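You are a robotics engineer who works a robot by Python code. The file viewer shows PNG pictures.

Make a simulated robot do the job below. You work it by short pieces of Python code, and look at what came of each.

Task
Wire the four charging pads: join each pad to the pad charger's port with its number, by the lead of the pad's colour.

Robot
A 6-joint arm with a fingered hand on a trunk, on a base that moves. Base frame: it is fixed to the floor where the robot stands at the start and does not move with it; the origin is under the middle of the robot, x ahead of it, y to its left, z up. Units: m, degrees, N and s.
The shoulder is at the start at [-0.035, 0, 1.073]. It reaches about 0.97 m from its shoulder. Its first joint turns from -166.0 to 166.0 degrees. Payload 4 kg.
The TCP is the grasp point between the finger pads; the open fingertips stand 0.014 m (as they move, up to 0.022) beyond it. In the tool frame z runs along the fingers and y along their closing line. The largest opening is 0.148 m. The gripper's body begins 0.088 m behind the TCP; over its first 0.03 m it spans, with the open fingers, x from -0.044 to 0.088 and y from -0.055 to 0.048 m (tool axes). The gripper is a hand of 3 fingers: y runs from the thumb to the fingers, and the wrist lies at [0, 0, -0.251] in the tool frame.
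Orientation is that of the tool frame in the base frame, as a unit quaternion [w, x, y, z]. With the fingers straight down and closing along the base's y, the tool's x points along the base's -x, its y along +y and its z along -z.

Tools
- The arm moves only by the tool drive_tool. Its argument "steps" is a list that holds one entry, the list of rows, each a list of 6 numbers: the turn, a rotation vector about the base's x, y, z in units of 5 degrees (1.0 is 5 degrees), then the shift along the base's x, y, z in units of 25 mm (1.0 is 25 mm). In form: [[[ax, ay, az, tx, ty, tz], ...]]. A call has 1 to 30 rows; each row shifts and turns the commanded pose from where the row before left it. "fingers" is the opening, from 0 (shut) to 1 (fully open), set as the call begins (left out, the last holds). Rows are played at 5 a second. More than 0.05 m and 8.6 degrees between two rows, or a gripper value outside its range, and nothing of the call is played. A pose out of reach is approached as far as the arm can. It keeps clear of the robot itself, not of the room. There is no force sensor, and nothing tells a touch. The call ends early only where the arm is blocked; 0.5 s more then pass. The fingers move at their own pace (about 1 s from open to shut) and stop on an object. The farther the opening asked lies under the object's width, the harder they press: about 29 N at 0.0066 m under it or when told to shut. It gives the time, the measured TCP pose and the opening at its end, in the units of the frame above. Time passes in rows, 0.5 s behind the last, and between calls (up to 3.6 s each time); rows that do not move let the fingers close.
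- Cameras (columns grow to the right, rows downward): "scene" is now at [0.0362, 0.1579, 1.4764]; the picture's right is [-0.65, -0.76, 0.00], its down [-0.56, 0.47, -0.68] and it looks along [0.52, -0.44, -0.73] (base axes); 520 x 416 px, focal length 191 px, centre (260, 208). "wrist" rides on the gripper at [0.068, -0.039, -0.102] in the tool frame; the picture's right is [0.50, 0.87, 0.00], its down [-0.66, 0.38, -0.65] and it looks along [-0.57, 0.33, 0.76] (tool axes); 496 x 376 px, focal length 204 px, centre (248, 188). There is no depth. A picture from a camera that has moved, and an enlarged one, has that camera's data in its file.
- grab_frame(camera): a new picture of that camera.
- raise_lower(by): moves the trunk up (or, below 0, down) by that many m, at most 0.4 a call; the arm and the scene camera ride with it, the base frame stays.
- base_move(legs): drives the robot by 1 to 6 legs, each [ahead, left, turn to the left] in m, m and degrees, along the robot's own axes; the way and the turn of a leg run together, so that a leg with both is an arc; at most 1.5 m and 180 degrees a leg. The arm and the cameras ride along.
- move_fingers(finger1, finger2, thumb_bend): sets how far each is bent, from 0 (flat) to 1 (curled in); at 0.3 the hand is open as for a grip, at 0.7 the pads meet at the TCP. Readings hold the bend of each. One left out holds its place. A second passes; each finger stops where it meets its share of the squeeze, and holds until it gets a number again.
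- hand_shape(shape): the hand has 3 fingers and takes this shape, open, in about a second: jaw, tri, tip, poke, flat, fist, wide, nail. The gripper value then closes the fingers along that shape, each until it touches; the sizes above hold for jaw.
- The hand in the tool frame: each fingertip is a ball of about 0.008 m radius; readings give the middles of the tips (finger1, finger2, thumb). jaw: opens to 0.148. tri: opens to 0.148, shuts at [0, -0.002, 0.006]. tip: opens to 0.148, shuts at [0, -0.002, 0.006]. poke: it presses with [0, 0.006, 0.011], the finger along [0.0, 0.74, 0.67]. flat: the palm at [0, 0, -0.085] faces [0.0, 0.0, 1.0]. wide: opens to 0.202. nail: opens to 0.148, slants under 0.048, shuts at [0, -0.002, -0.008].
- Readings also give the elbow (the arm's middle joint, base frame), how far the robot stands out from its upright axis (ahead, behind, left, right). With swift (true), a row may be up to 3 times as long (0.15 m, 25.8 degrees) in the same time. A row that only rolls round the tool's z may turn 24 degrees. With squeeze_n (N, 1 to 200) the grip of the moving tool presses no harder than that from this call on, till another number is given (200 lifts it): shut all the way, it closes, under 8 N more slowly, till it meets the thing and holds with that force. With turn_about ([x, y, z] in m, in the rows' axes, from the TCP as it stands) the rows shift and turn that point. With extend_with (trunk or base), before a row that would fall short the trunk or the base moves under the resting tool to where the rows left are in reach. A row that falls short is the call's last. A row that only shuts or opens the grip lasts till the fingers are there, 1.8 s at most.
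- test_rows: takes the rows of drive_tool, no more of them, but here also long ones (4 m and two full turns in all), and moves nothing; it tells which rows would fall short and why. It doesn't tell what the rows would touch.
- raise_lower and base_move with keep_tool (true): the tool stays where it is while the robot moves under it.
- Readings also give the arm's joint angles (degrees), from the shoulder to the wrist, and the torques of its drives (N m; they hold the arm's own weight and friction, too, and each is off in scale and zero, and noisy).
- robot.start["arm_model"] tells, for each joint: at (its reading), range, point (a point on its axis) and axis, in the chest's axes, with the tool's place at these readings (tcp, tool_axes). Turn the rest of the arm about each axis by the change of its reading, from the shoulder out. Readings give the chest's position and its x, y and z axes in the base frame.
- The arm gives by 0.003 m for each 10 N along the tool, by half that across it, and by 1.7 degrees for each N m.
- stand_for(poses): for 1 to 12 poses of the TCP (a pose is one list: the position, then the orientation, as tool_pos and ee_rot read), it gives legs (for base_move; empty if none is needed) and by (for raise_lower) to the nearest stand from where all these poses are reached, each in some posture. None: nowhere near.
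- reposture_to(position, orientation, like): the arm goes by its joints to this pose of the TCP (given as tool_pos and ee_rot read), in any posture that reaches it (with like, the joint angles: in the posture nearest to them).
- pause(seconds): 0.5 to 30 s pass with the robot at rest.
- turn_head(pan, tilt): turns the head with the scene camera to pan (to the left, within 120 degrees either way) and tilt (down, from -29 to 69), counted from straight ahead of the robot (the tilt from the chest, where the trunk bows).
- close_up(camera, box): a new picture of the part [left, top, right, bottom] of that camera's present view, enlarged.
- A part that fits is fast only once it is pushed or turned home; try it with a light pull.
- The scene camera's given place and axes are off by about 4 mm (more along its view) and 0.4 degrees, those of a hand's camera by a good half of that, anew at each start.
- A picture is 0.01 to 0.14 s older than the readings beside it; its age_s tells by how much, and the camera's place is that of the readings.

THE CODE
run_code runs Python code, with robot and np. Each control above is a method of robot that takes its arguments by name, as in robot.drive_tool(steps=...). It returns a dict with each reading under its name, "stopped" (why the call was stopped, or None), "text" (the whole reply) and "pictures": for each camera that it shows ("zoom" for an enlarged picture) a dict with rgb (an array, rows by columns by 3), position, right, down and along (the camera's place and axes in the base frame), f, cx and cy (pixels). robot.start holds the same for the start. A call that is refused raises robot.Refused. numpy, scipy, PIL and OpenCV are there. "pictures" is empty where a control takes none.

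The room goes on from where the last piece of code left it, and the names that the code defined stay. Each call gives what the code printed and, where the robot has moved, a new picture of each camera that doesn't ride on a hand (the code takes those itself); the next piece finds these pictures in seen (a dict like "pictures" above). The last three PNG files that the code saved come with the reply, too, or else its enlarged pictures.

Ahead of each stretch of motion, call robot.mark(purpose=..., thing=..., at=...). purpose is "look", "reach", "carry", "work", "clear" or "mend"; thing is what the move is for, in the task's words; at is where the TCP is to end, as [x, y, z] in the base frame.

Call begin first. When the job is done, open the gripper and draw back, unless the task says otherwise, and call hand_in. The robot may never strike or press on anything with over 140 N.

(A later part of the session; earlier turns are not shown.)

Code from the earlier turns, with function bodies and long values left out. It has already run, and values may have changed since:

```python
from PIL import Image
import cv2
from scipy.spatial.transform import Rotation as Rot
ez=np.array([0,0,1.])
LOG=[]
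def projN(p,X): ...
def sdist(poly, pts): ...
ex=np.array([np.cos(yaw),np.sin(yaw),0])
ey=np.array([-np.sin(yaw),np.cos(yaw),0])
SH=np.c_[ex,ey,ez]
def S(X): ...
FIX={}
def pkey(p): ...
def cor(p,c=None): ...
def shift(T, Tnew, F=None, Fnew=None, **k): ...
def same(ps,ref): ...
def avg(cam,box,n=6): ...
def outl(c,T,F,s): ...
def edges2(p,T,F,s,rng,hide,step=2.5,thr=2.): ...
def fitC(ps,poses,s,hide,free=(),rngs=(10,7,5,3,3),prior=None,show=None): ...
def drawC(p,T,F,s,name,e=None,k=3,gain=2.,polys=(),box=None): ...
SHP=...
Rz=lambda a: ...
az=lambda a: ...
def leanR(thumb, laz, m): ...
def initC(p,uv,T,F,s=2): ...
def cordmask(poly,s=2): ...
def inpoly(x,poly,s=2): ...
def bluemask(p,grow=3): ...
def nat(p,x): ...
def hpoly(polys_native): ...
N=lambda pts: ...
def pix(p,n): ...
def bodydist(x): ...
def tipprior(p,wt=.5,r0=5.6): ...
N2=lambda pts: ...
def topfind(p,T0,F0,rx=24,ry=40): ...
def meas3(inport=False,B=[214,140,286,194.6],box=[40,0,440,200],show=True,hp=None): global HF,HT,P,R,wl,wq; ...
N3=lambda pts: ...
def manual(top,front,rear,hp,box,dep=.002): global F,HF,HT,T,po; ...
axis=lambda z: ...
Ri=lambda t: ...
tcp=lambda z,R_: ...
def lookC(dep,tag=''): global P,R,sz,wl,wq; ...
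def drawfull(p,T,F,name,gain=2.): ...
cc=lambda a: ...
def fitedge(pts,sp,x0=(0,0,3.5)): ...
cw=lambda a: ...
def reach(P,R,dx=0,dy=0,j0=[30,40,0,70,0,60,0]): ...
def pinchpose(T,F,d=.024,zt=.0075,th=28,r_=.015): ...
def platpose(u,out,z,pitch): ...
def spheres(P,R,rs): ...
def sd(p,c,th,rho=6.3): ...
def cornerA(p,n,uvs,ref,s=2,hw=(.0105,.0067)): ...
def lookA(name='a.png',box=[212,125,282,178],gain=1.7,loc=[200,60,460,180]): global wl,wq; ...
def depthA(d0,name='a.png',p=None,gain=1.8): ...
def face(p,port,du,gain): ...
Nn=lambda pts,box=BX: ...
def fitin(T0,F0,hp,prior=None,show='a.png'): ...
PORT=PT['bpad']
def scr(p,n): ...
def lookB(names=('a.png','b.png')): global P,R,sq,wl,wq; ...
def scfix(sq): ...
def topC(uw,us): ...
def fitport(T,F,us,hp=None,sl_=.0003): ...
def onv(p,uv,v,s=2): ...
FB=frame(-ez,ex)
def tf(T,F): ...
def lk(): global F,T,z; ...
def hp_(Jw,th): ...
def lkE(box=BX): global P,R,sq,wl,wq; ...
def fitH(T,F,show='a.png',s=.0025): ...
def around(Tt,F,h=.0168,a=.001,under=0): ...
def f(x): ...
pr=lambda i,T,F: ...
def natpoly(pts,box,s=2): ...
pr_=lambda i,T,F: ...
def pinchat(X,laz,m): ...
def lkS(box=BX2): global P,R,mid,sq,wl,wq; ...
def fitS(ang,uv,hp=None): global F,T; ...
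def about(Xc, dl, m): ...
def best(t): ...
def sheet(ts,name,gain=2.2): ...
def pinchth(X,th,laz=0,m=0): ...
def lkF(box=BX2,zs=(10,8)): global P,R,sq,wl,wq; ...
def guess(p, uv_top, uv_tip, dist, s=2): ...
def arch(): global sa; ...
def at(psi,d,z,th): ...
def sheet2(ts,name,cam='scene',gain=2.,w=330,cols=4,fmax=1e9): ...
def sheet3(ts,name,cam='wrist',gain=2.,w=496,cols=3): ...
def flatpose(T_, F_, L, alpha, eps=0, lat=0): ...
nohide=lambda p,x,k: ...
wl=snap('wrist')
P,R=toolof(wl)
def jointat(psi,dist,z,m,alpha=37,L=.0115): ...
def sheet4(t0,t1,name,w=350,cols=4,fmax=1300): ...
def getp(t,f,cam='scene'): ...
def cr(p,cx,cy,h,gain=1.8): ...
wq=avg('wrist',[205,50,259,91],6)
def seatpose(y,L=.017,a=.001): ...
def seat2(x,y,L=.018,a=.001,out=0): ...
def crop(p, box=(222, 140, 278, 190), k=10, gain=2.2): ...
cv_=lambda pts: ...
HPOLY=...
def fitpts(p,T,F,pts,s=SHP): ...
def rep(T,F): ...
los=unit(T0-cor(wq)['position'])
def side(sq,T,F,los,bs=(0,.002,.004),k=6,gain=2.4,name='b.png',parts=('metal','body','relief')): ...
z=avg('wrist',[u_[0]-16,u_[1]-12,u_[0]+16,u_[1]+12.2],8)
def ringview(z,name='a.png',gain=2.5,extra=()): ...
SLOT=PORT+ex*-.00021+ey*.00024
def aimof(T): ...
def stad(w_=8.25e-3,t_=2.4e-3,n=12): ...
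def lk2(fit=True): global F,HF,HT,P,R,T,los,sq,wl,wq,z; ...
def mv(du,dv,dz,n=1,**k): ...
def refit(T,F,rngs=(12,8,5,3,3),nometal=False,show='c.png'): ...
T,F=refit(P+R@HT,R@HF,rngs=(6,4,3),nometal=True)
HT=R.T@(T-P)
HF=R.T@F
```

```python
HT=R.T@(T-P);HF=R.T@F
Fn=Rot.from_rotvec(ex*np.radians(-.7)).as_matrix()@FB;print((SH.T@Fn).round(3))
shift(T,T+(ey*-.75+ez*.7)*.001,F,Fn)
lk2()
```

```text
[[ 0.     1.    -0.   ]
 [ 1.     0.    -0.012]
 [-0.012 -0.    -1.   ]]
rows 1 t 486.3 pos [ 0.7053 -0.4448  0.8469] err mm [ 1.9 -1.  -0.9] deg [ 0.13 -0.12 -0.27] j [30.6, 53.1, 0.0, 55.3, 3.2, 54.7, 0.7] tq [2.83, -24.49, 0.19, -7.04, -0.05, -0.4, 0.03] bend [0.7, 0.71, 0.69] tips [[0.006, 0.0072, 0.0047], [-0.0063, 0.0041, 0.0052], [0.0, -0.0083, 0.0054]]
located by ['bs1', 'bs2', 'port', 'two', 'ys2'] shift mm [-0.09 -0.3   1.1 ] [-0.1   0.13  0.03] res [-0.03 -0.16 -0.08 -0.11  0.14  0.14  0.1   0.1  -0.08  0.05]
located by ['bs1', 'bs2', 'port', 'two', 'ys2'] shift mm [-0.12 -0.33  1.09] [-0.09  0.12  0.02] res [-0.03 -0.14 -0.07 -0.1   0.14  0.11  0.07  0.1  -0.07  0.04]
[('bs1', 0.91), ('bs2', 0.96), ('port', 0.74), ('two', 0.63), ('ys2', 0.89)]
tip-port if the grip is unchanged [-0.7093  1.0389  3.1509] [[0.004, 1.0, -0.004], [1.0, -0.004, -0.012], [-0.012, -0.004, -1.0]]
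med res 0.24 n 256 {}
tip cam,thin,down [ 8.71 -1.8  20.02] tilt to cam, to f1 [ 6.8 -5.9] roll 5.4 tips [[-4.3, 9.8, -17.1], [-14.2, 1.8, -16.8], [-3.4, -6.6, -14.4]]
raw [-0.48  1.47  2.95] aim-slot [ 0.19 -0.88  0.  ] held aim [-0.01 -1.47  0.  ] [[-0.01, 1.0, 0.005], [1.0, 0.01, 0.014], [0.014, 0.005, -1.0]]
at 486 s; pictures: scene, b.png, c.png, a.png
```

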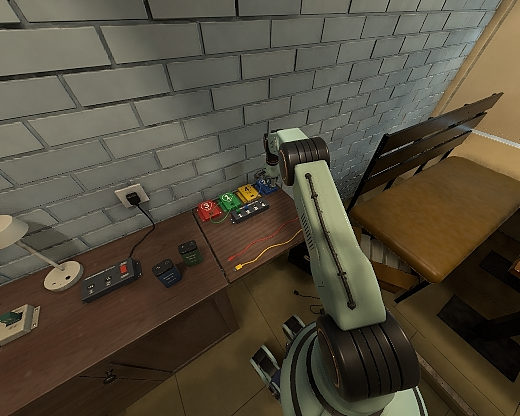

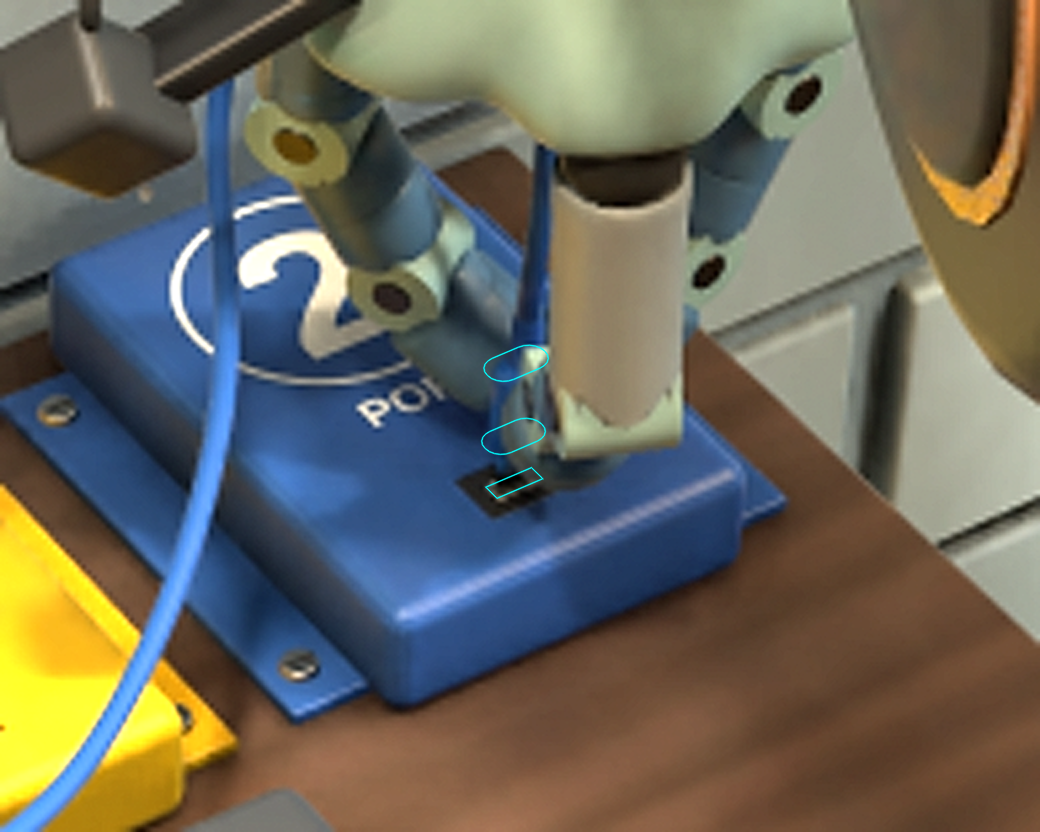

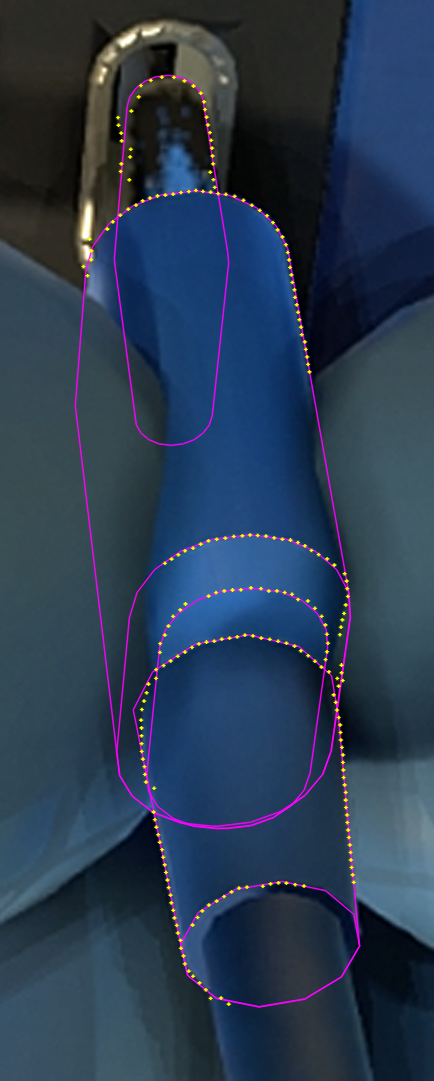

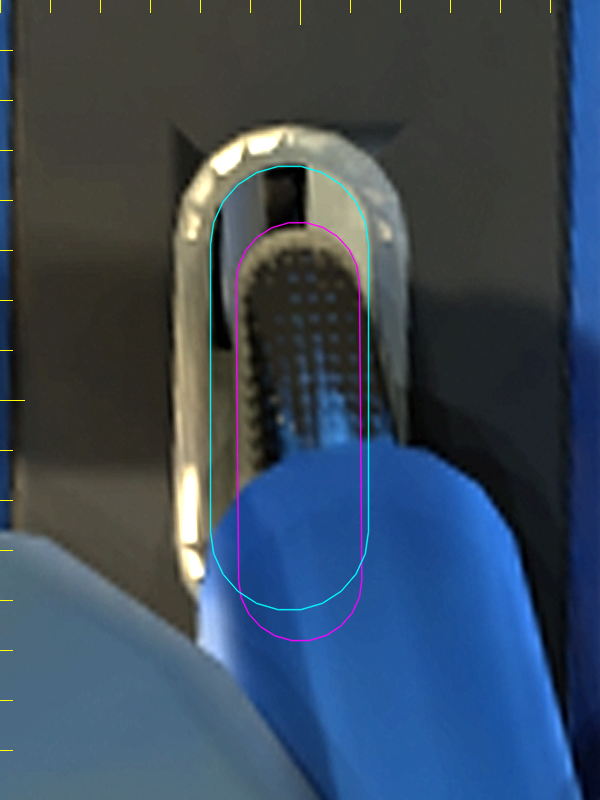

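```python
HT=R.T@(T-P);HF=R.T@F
def lk3(nometal=True):
    global T,F,z,los,HT,HF
    T0,F0=lookB()
    T,F=refit(T0,F0,rngs=(6,4,3),nometal=nometal);rep(T,F)
    a,los=aimof(T);print('raw',(S(T-PORT)*1000).round(2),(SH.T@F).round(3).tolist())
    u_=nat(wl,projN(cor(wl),PORT));z=avg('wrist',[u_[0]-16,u_[1]-12,u_[0]+16,u_[1]+12.2],8);same([z],wl)
    ringview(z,extra=[([SLOT+FB@x for x in stad(8.9e-3,3.16e-3)],(0,255,255))])
    HT=R.T@(T-P);HF=R.T@F
mv(0,0,-3.0,2)
lk3()
```

```text
None t 487.0 [0.7038, -0.4442, 0.846] tq [2.64, -22.38, 0.2, -6.41, 0.04, -0.2, -0.01] tips [[0.006, 0.0072, 0.0047], [-0.0063, 0.0041, 0.0052], [0.0, -0.0083, 0.0054]]
located by ['bs1', 'bs2', 'port', 'two', 'ys2'] shift mm [0.49 1.23 1.11] [-0.09  0.11 -0.01] res [-0.02 -0.18 -0.09 -0.1   0.13  0.14  0.1   0.11 -0.08  0.06]
located by ['bs1', 'bs2', 'port', 'two', 'ys2'] shift mm [0.47 1.19 1.1 ] [-0.07  0.09 -0.02] res [-0.02 -0.16 -0.08 -0.09  0.14  0.12  0.05  0.11 -0.06  0.05]
[('bs1', 0.91), ('bs2', 0.95), ('port', 0.73), ('two', 0.62), ('ys2', 0.89)]
tip-port if the grip is unchanged [-0.5479  1.7217  1.3239] [[-0.011, 1.0, 0.006], [1.0, 0.011, 0.014], [0.014, 0.006, -1.0]]
med res 0.37 n 182 {}
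med res 0.22 n 218 {}
med res 0.35 n 194 {}
score 210
tip cam,thin,down [ 8.31 -1.71 19.44] tilt to cam, to f1 [ 5.9 -6. ] roll 5.3 tips [[-4.3, 9.7, -16.4], [-14.1, 1.8, -15.9], [-3.3, -6.7, -13.7]]
raw [-0.5   1.39  1.95] [[-0.01, 1.0, 0.006], [1.0, 0.01, -0.002], [-0.002, 0.006, -1.0]]
at 487 s; pictures: scene, b.png, c.png, a.png
```

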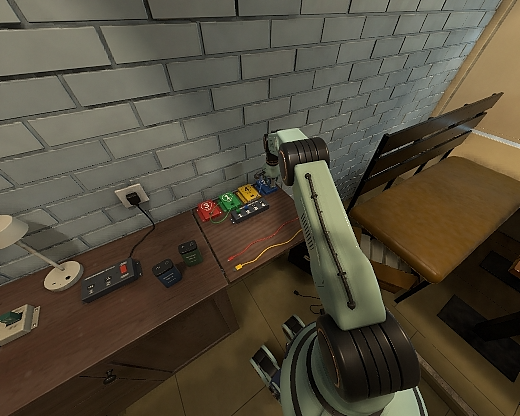

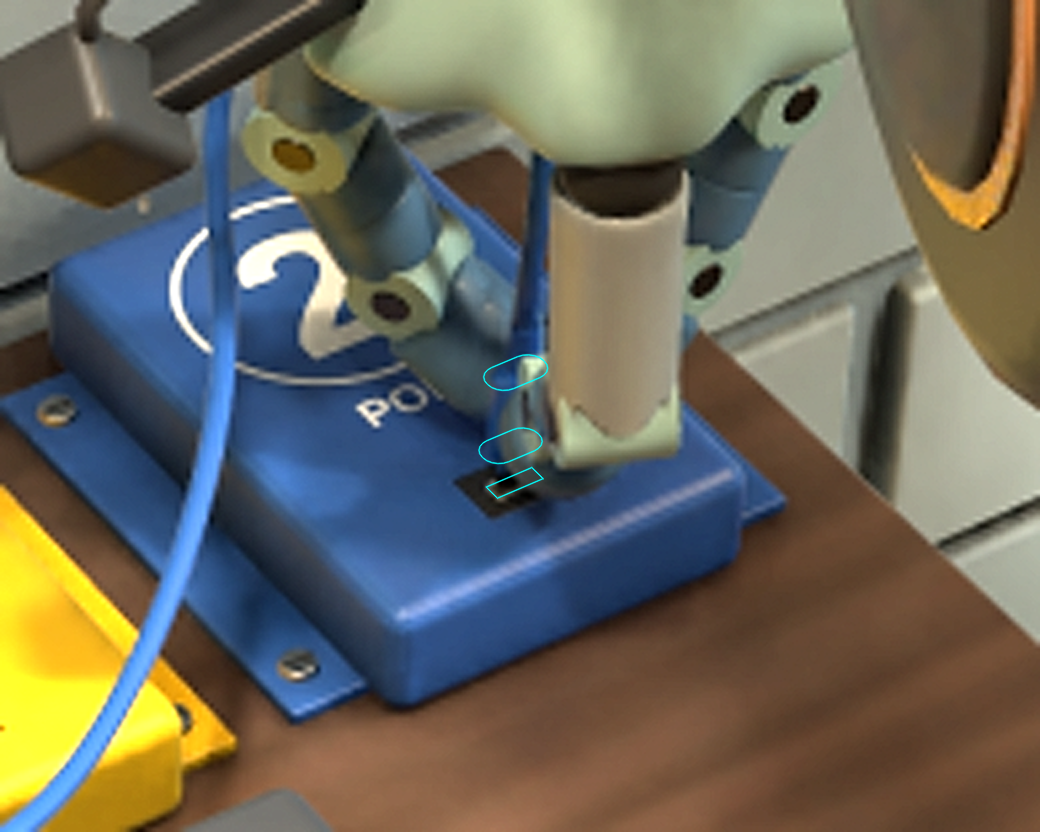

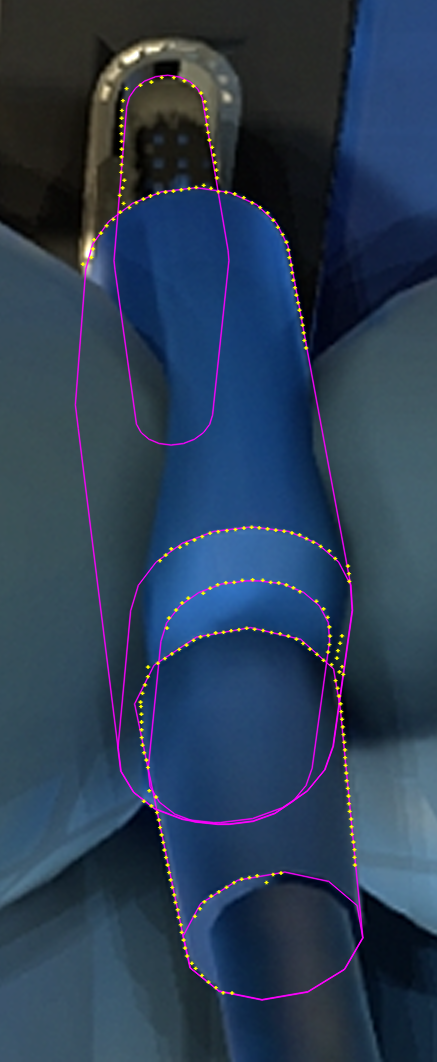

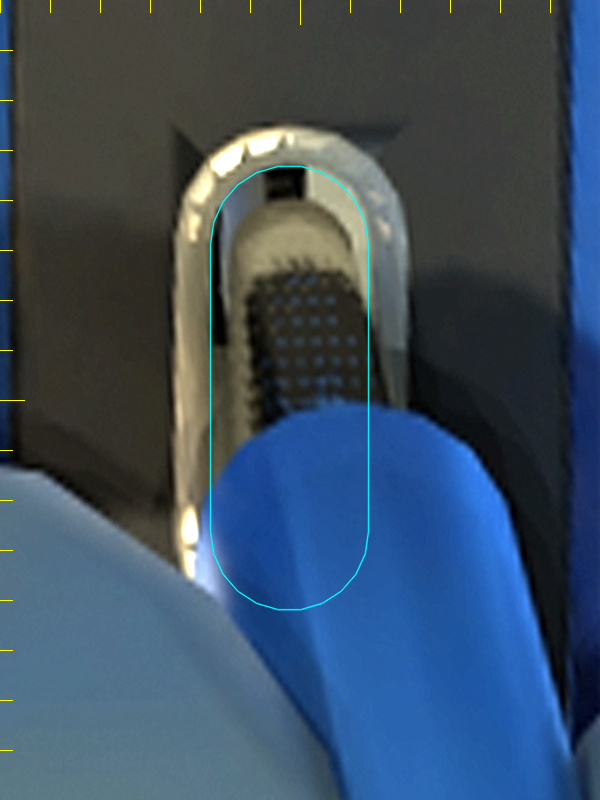

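```python
out=[]
for i in range(620,716):
    p=LOG[i]
    if p['cam']=='wrist' and p['f']>2500:
        out.append(i)
print([(i,LOG[i]['t'],pkey(LOG[i]) in FIX) for i in out])
ims=[]
for i in out:
    im=ringview(LOG[i],'x.png',2.5,extra=[([SLOT+FB@x for x in stad(8.9e-3,3.16e-3)],(0,255,255))])[60:620,130:480].copy();cv2.putText(im,f"{i} t={LOG[i]['t']}",(5,20),0,.6,(255,255,255),1);ims.append(im)
while len(ims)%5: ims.append(ims[0]*0)
Image.fromarray(np.vstack([np.hstack(ims[k:k+5]) for k in range(0,len(ims),5)])).save('a.png')
```

```text
[(635, 326.3, True), (640, 327.0, True), (645, 327.8, True), (650, 328.5, True), (655, 328.8, True), (660, 329.3, True), (665, 329.8, True), (670, 330.5, True), (675, 331.6, True), (680, 332.1, True), (685, 332.6, True), (690, 333.3, True), (695, 334.0, True), (700, 334.6, True)]
at 487 s; pictures: x.png, a.png
```

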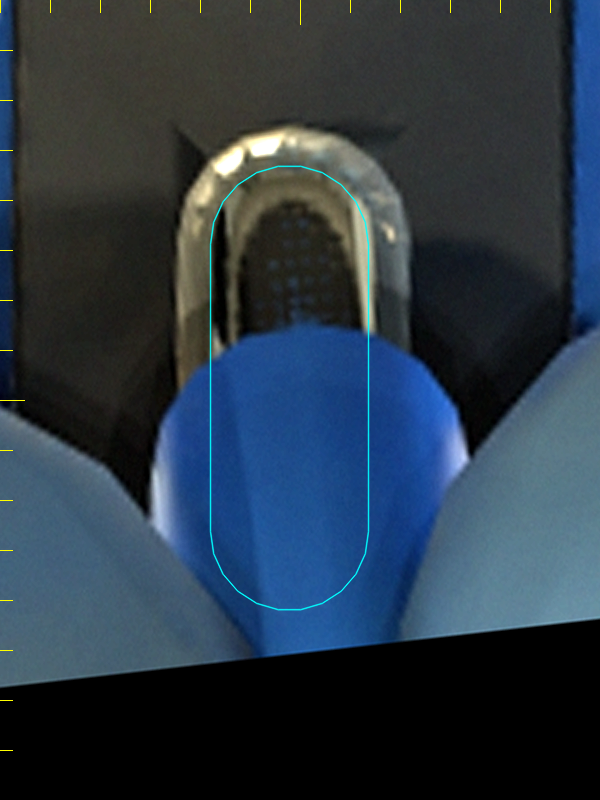

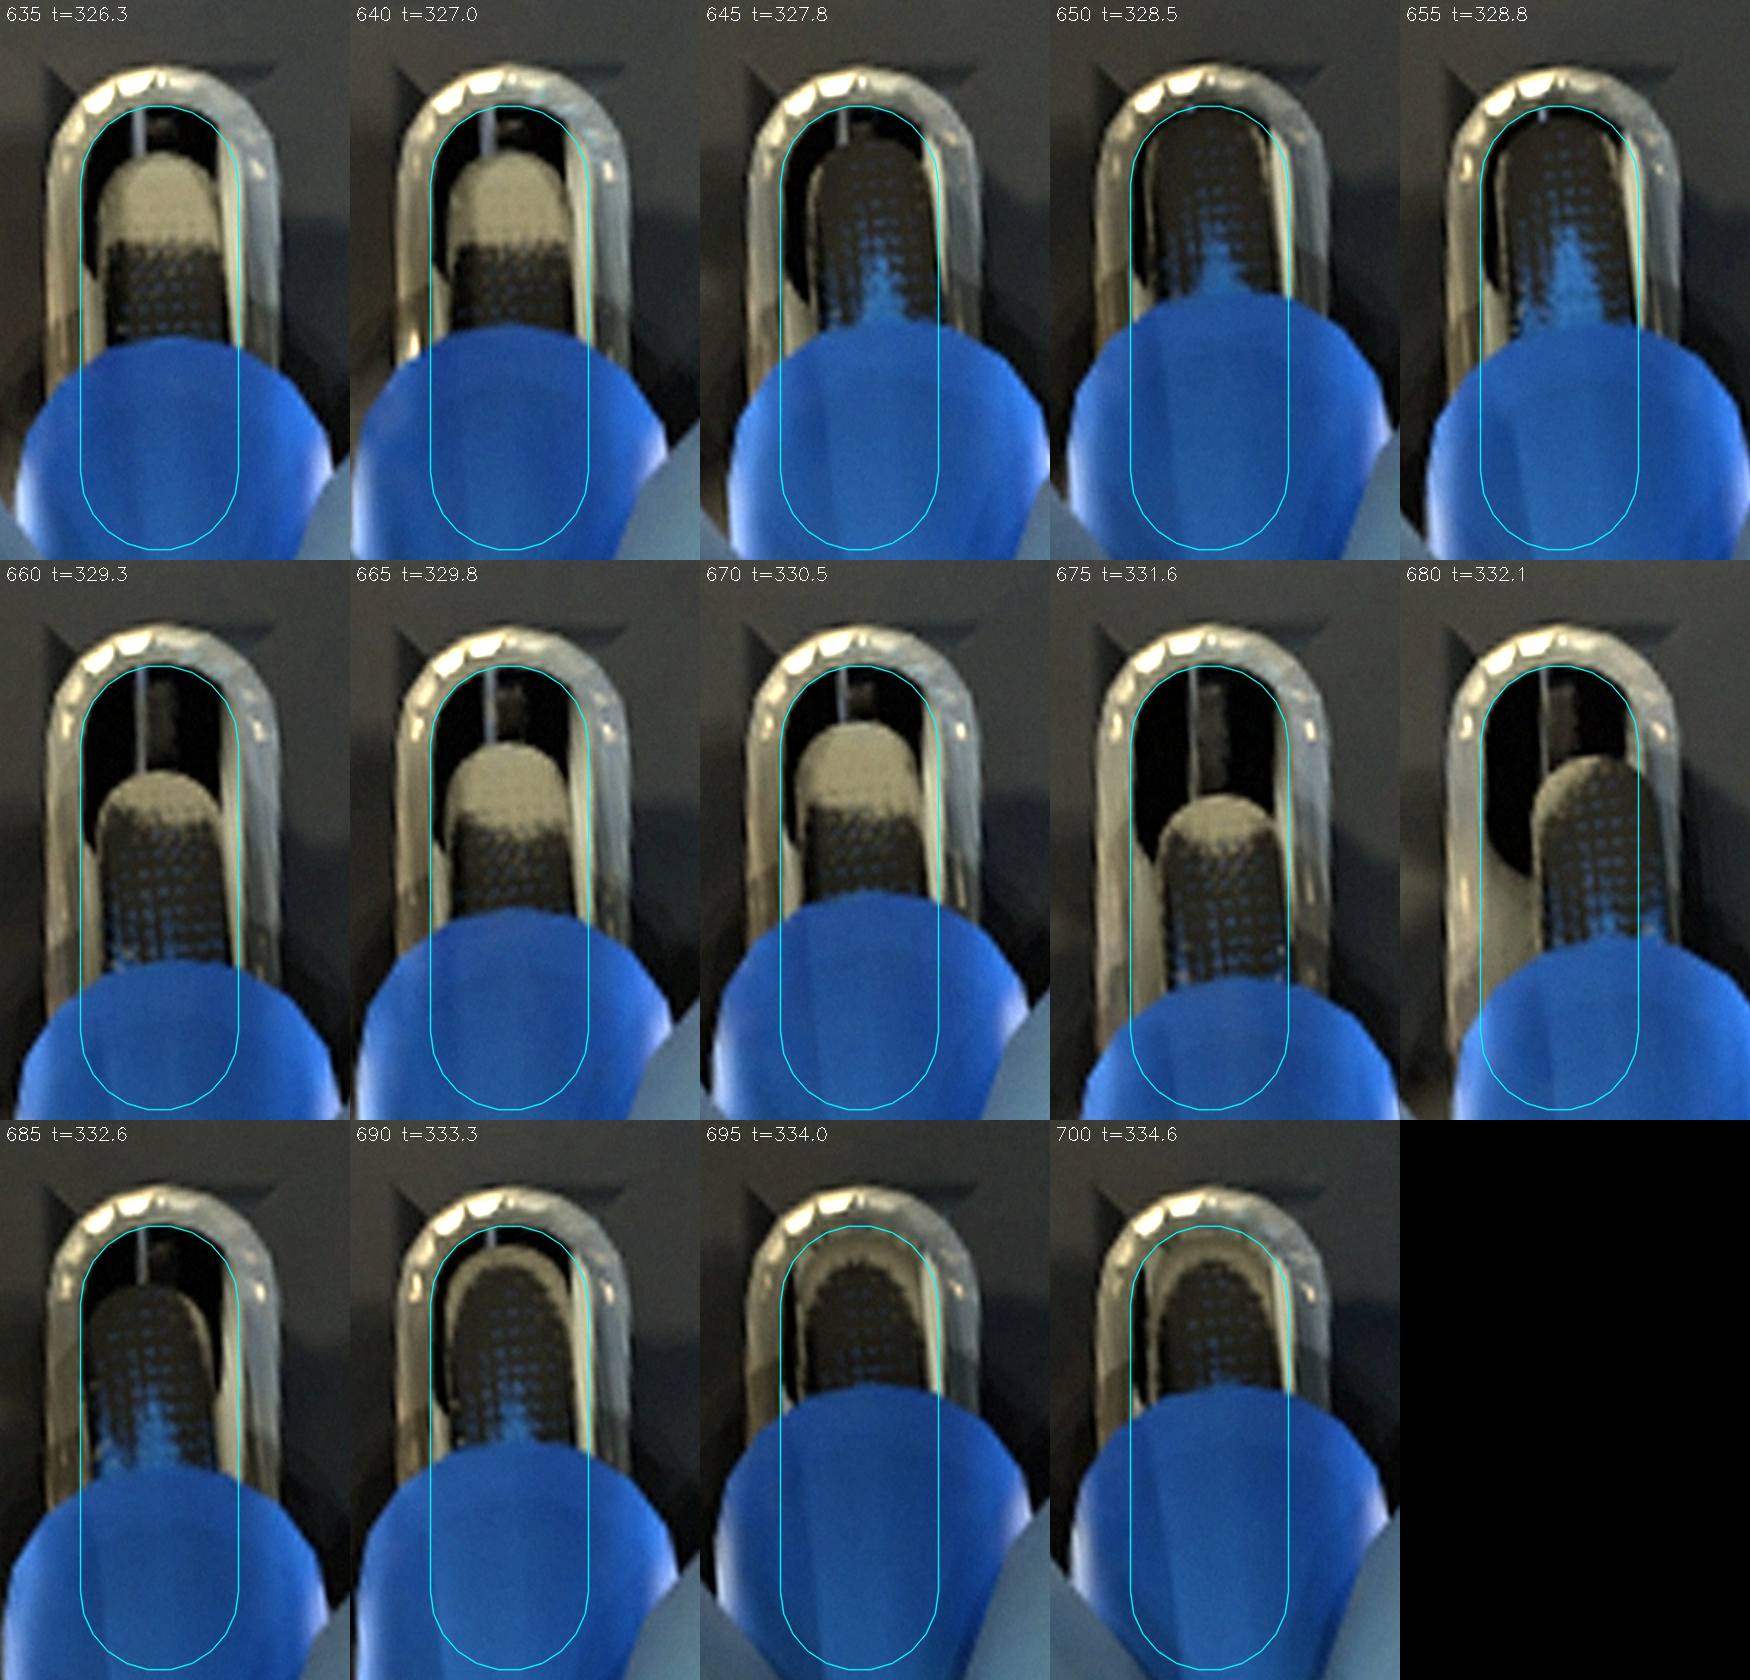

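```python
mv(0,.5,2.3,1)
lk3(False)
```

```text
None t 487.4 [0.7037, -0.4437, 0.8461] tq [2.56, -24.21, 0.26, -7.64, -0.01, -0.34, 0.02] tips [[0.006, 0.0072, 0.0047], [-0.0063, 0.0041, 0.0052], [0.0, -0.0083, 0.0054]]
located by ['bs1', 'bs2', 'port', 'two', 'ys2'] shift mm [-0.19  0.74  0.39] [-0.07  0.12 -0.  ] res [-0.01 -0.17 -0.09 -0.09  0.13  0.15  0.08  0.07 -0.06  0.05]
located by ['bs1', 'bs2', 'port', 'two', 'ys2'] shift mm [-0.21  0.73  0.39] [-0.07  0.11 -0.01] res [-0.01 -0.16 -0.08 -0.11  0.14  0.14  0.06  0.09 -0.07  0.05]
[('bs1', 0.91), ('bs2', 0.95), ('port', 0.73), ('two', 0.62), ('ys2', 0.88)]
tip-port if the grip is unchanged [-0.1736  2.3125  2.6155] [[-0.011, 1.0, 0.005], [1.0, 0.011, -0.002], [-0.002, 0.005, -1.0]]
med res 0.24 n 257 {}
med res 0.34 n 219 {}
med res 0.54 n 225 {}
score 218
tip cam,thin,down [ 7.48 -2.22 20.17] tilt to cam, to f1 [ 3.1 -7.2] roll 5.4 tips [[-4.1, 9.8, -17.1], [-14.0, 2.0, -16.0], [-3.1, -6.5, -14.2]]
raw [-0.51  1.37  1.93] [[-0.003, 1.0, -0.012], [0.999, 0.002, -0.052], [-0.052, -0.012, -0.999]]
at 487 s; pictures: scene, b.png, c.png, a.png
```

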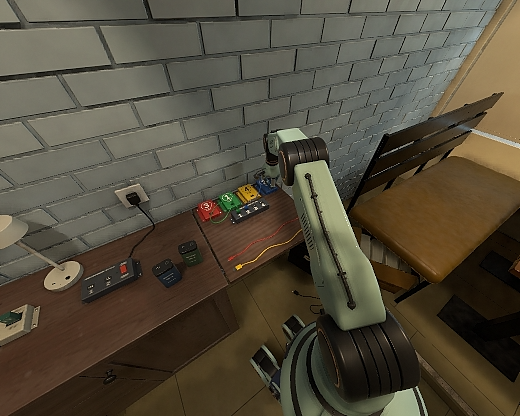

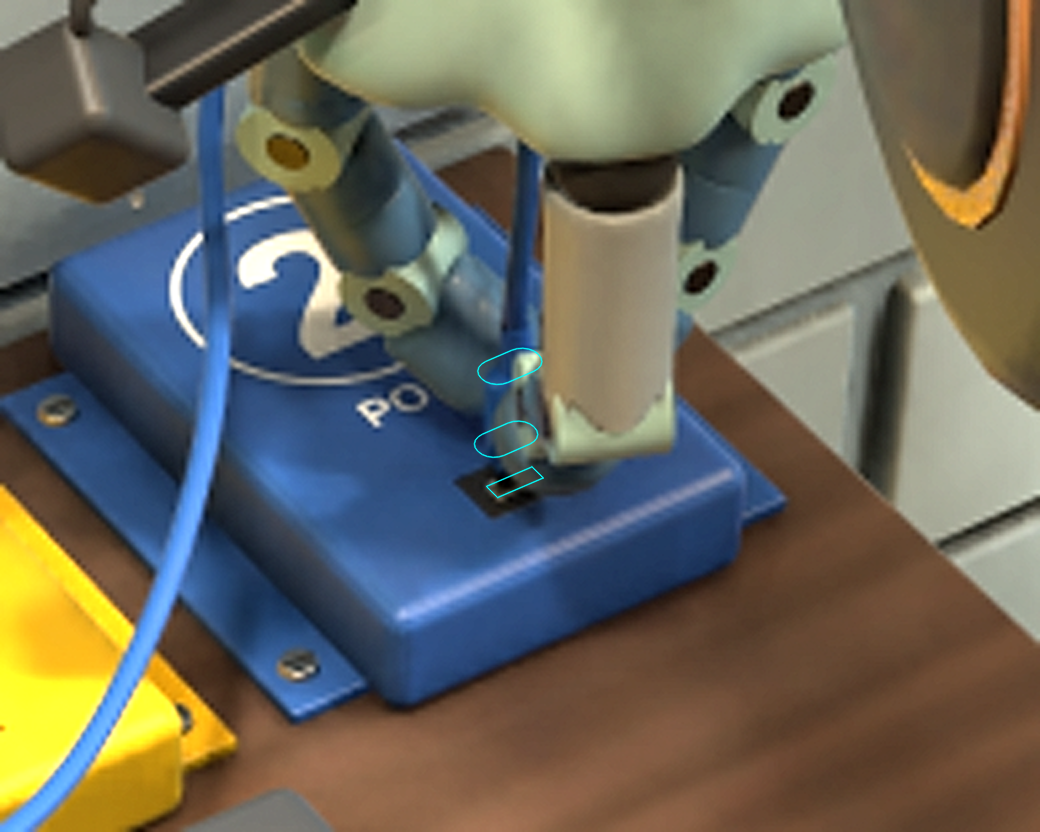

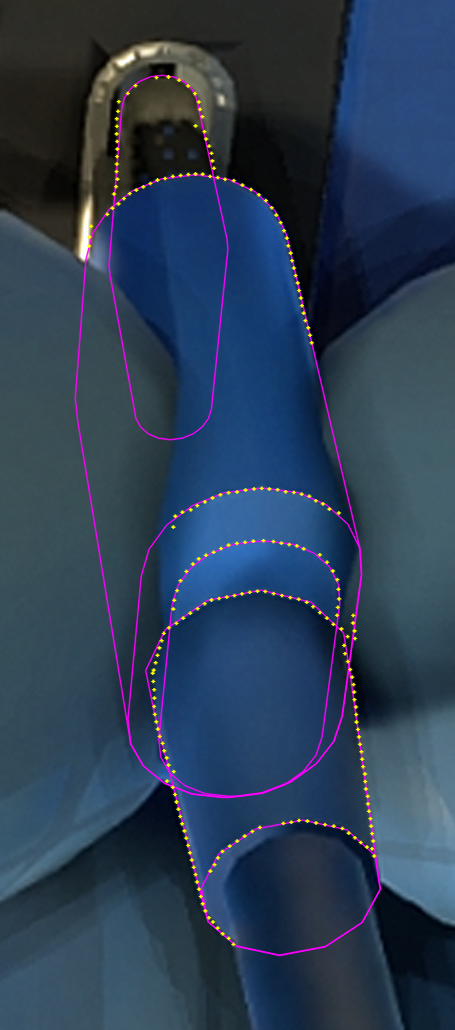

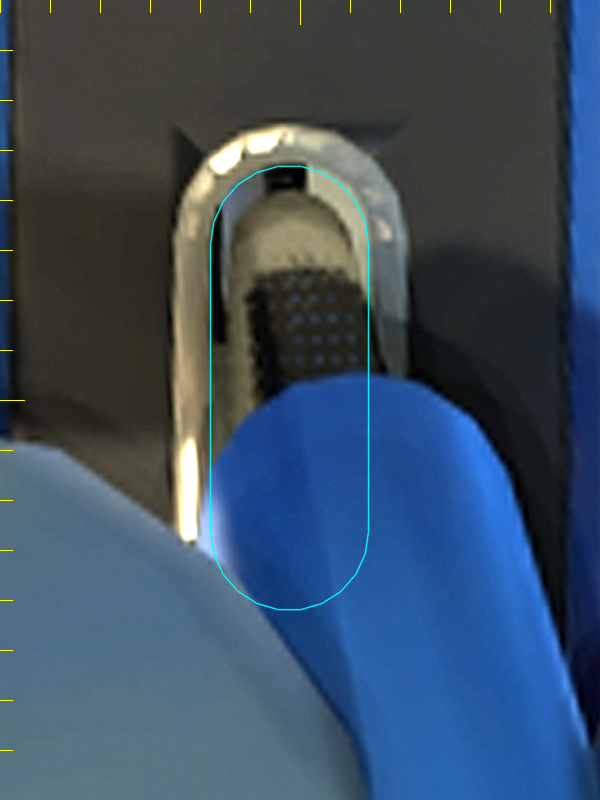

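```python
mv(0,.25,1.3,1)
lk3(False)
```

```text
None t 487.9 [0.704, -0.4436, 0.8464] tq [2.57, -24.56, 0.29, -7.18, 0.04, -0.27, -0.02] tips [[0.006, 0.0072, 0.0047], [-0.0063, 0.0041, 0.0052], [0.0, -0.0083, 0.0054]]
located by ['bs1', 'bs2', 'port', 'two', 'ys2'] shift mm [0.26 0.3  1.21] [-0.1   0.15  0.07] res [-0.03 -0.15 -0.09 -0.11  0.15  0.17  0.1   0.08 -0.09  0.04]
located by ['bs1', 'bs2', 'port', 'two', 'ys2'] shift mm [0.24 0.29 1.2 ] [-0.09  0.13  0.06] res [-0.02 -0.13 -0.08 -0.11  0.16  0.13  0.07  0.1  -0.08  0.03]
[('bs1', 0.91), ('bs2', 0.95), ('port', 0.72), ('two', 0.62), ('ys2', 0.88)]
tip-port if the grip is unchanged [-0.4303  1.3533  2.8575] [[-0.002, 1.0, -0.012], [0.999, 0.002, -0.053], [-0.053, -0.012, -0.999]]
med res 0.4 n 198 {}
med res 0.24 n 254 {}
med res 0.53 n 249 {}
score 215
tip cam,thin,down [ 7.59 -2.27 20.14] tilt to cam, to f1 [ 3.4 -7.4] roll 5.3 tips [[-4.2, 9.8, -17.1], [-14.1, 1.9, -16.0], [-3.2, -6.5, -14.2]]
raw [-0.5   1.46  2.87] [[-0.004, 1.0, -0.015], [0.999, 0.003, -0.049], [-0.049, -0.015, -0.999]]
at 488 s; pictures: scene, b.png, c.png, a.png
```

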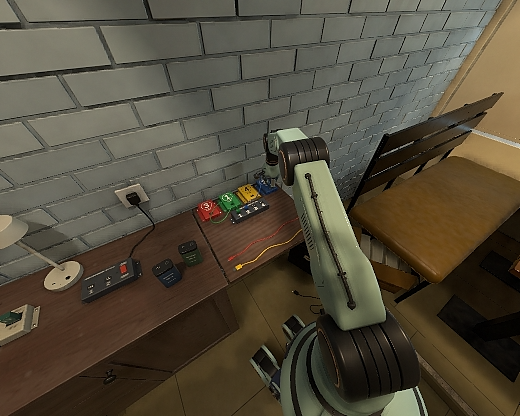

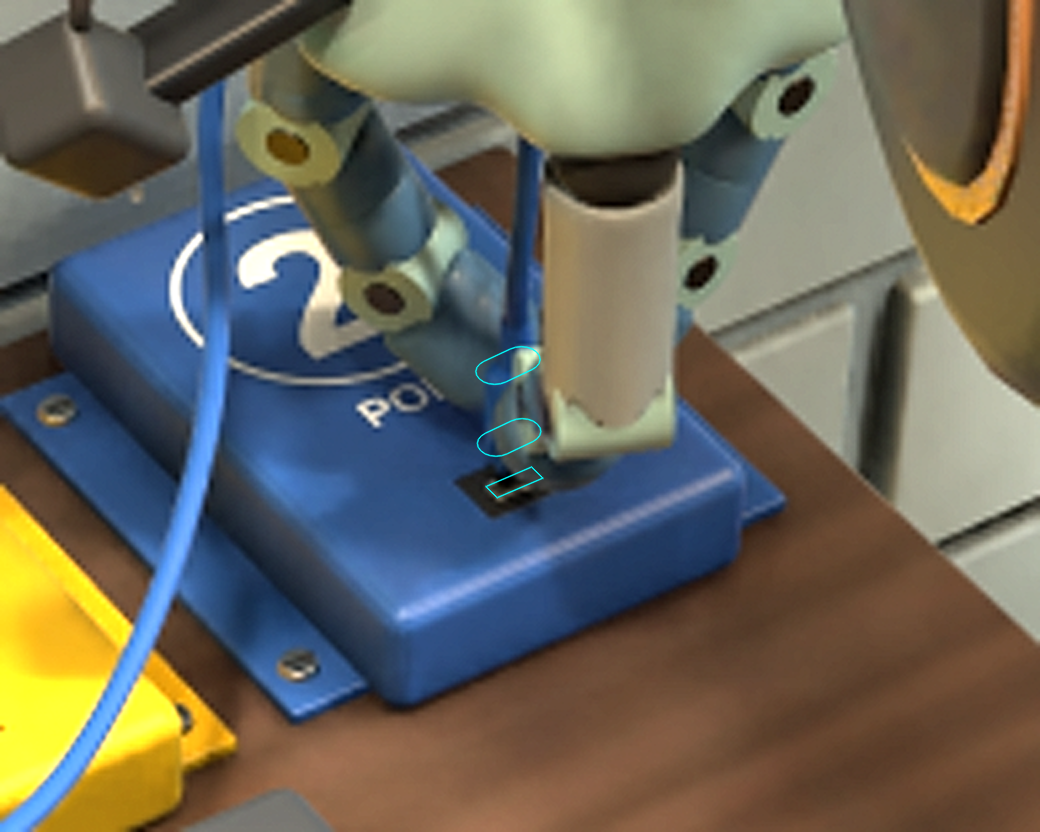

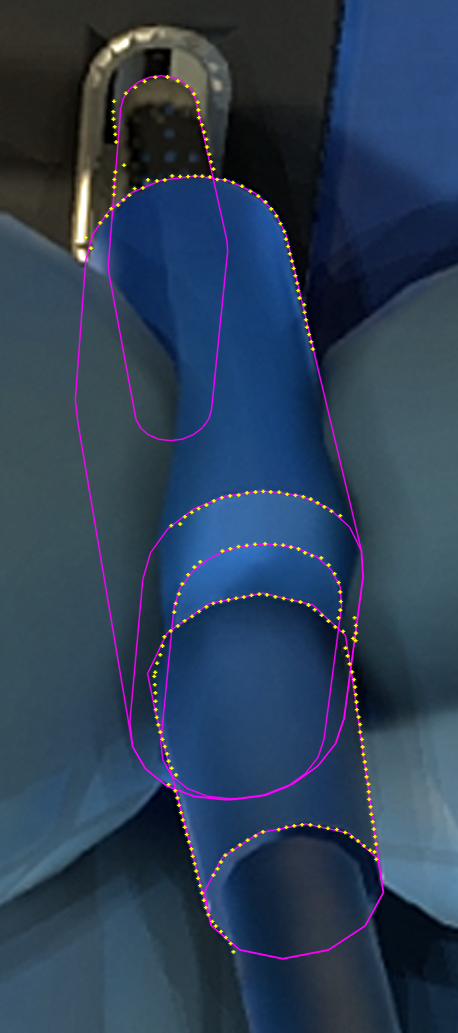

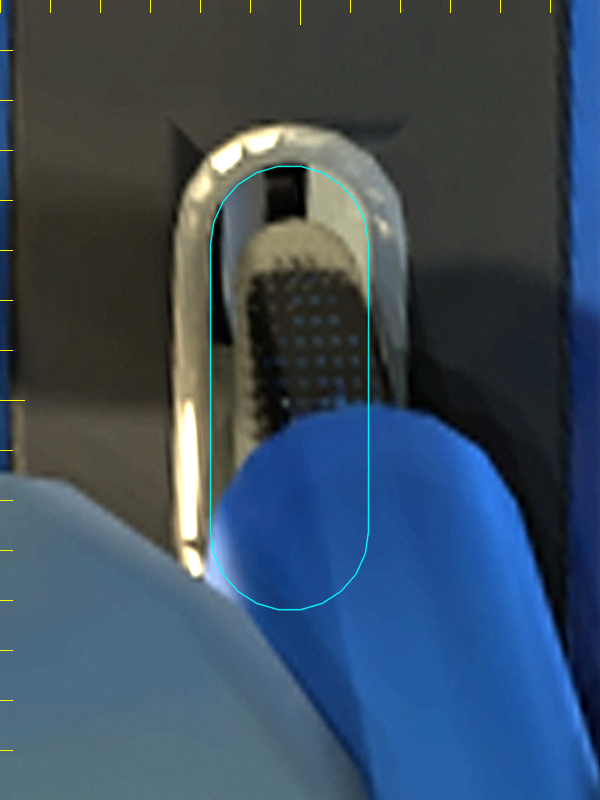

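```python
mv(0,.4,-.4,1)
lk3(False)
```

```text
None t 488.2 [0.704, -0.4436, 0.8464] tq [2.71, -24.51, 0.04, -7.1, 0.07, -0.28, 0.01] tips [[0.006, 0.0072, 0.0047], [-0.0063, 0.0041, 0.0052], [0.0, -0.0083, 0.0054]]
located by ['bs1', 'bs2', 'port', 'two', 'ys2'] shift mm [0.21 0.3  1.34] [-0.11  0.15  0.07] res [-0.02 -0.15 -0.1  -0.12  0.14  0.17  0.12  0.1  -0.09  0.04]
located by ['bs1', 'bs2', 'port', 'two', 'ys2'] shift mm [0.18 0.26 1.31] [-0.09  0.13  0.06] res [-0.02 -0.13 -0.08 -0.12  0.15  0.14  0.07  0.1  -0.08  0.04]
[('bs1', 0.91), ('bs2', 0.95), ('port', 0.74), ('two', 0.62), ('ys2', 0.88)]
tip-port if the grip is unchanged [-0.564   1.4374  2.9705] [[-0.004, 1.0, -0.015], [0.999, 0.003, -0.049], [-0.049, -0.015, -0.999]]
med res 0.56 n 216 {}
med res 0.23 n 253 {}
med res 0.54 n 236 {}
score 210
tip cam,thin,down [ 7.62 -2.23 20.13] tilt to cam, to f1 [ 3.5 -7.3] roll 5.6 tips [[-4.1, 9.8, -17.1], [-14.1, 2.0, -16.0], [-3.2, -6.5, -14.2]]
raw [-0.53  1.47  2.98] [[0.001, 1.0, -0.014], [0.999, -0.002, -0.047], [-0.047, -0.013, -0.999]]
at 488 s; pictures: scene, b.png, c.png, a.png
```

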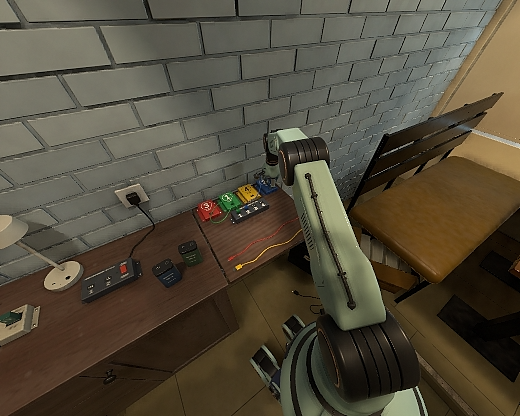

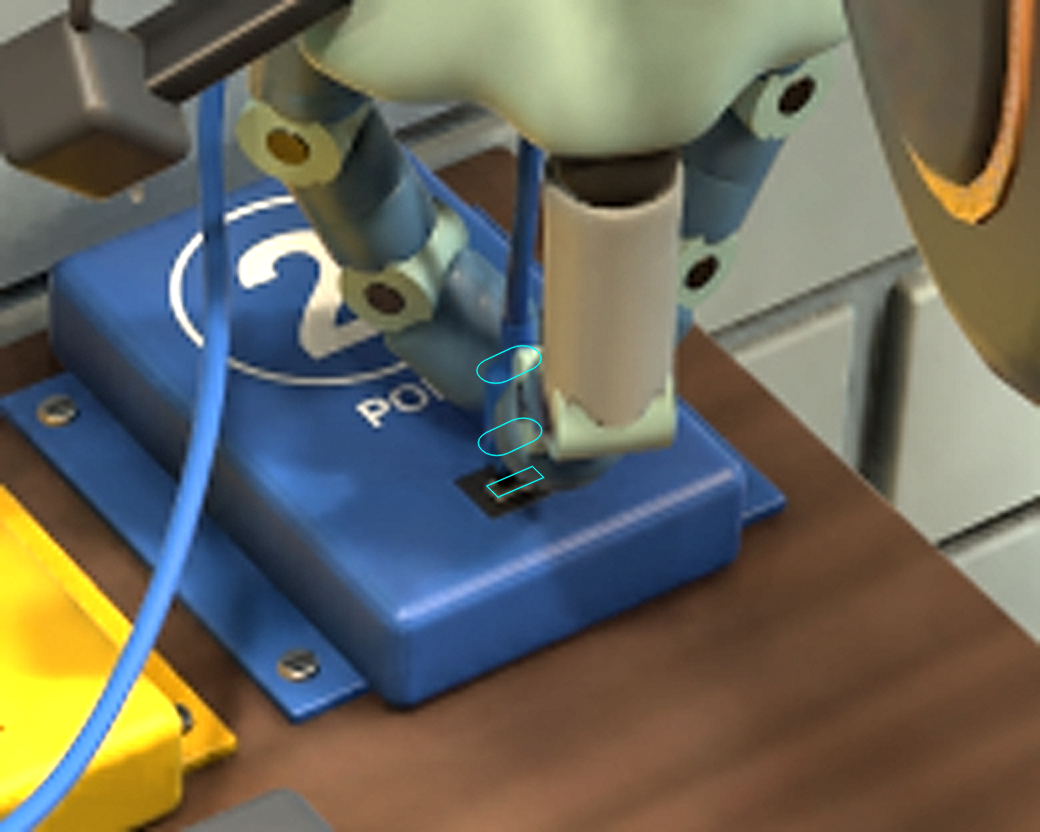

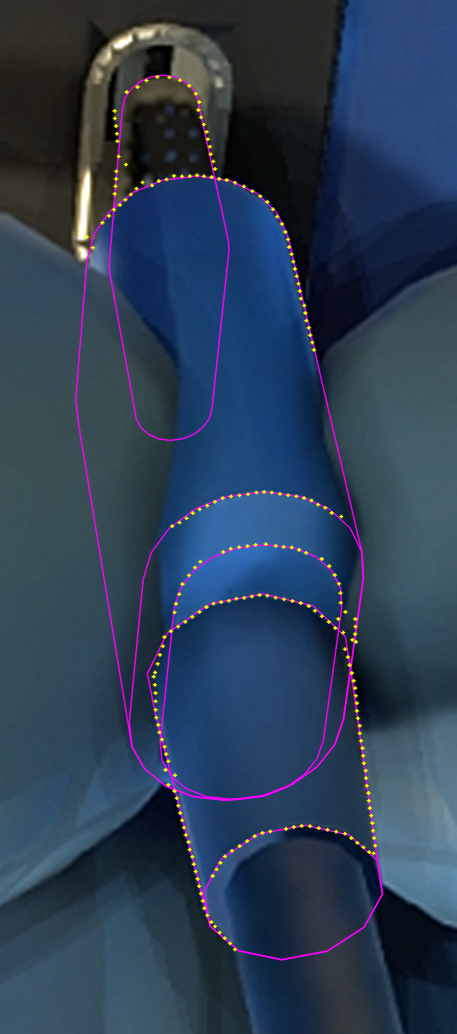

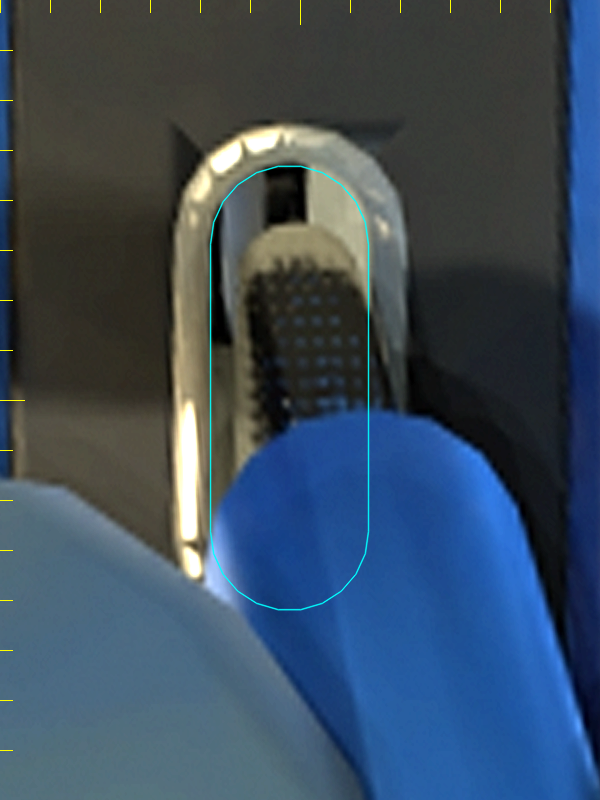

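```python
mv(0,0,-1.0,1)
lk3(False)
```

```text
None t 488.6 [0.704, -0.4436, 0.8459] tq [2.74, -24.24, 0.06, -6.67, 0.11, -0.27, -0.02] tips [[0.006, 0.0072, 0.0047], [-0.0063, 0.0041, 0.0052], [0.0, -0.0083, 0.0054]]
located by ['bs1', 'bs2', 'port', 'two', 'ys2'] shift mm [-0.46  0.52  1.19] [-0.1   0.14  0.04] res [-0.02 -0.17 -0.09 -0.11  0.14  0.15  0.11  0.11 -0.09  0.04]
located by ['bs1', 'bs2', 'port', 'two', 'ys2'] shift mm [-0.48  0.48  1.17] [-0.08  0.13  0.03] res [-0.02 -0.15 -0.08 -0.11  0.15  0.13  0.06  0.11 -0.08  0.04]
[('bs1', 0.91), ('bs2', 0.95), ('port', 0.71), ('two', 0.62), ('ys2', 0.87)]
tip-port if the grip is unchanged [-0.542   1.4102  2.4121] [[0.001, 1.0, -0.014], [0.999, -0.002, -0.047], [-0.047, -0.014, -0.999]]
med res 0.49 n 213 {}
med res 0.24 n 252 {}
med res 0.59 n 242 {}
score 211
tip cam,thin,down [ 7.75 -2.13 19.85] tilt to cam, to f1 [ 3.9 -7.1] roll 5.3 tips [[-4.2, 9.8, -16.8], [-14.1, 1.9, -15.9], [-3.2, -6.6, -13.9]]
raw [-0.49  1.58  2.69] [[-0.006, 1.0, -0.011], [0.999, 0.005, -0.039], [-0.039, -0.011, -0.999]]
at 489 s; pictures: scene, b.png, c.png, a.png
```

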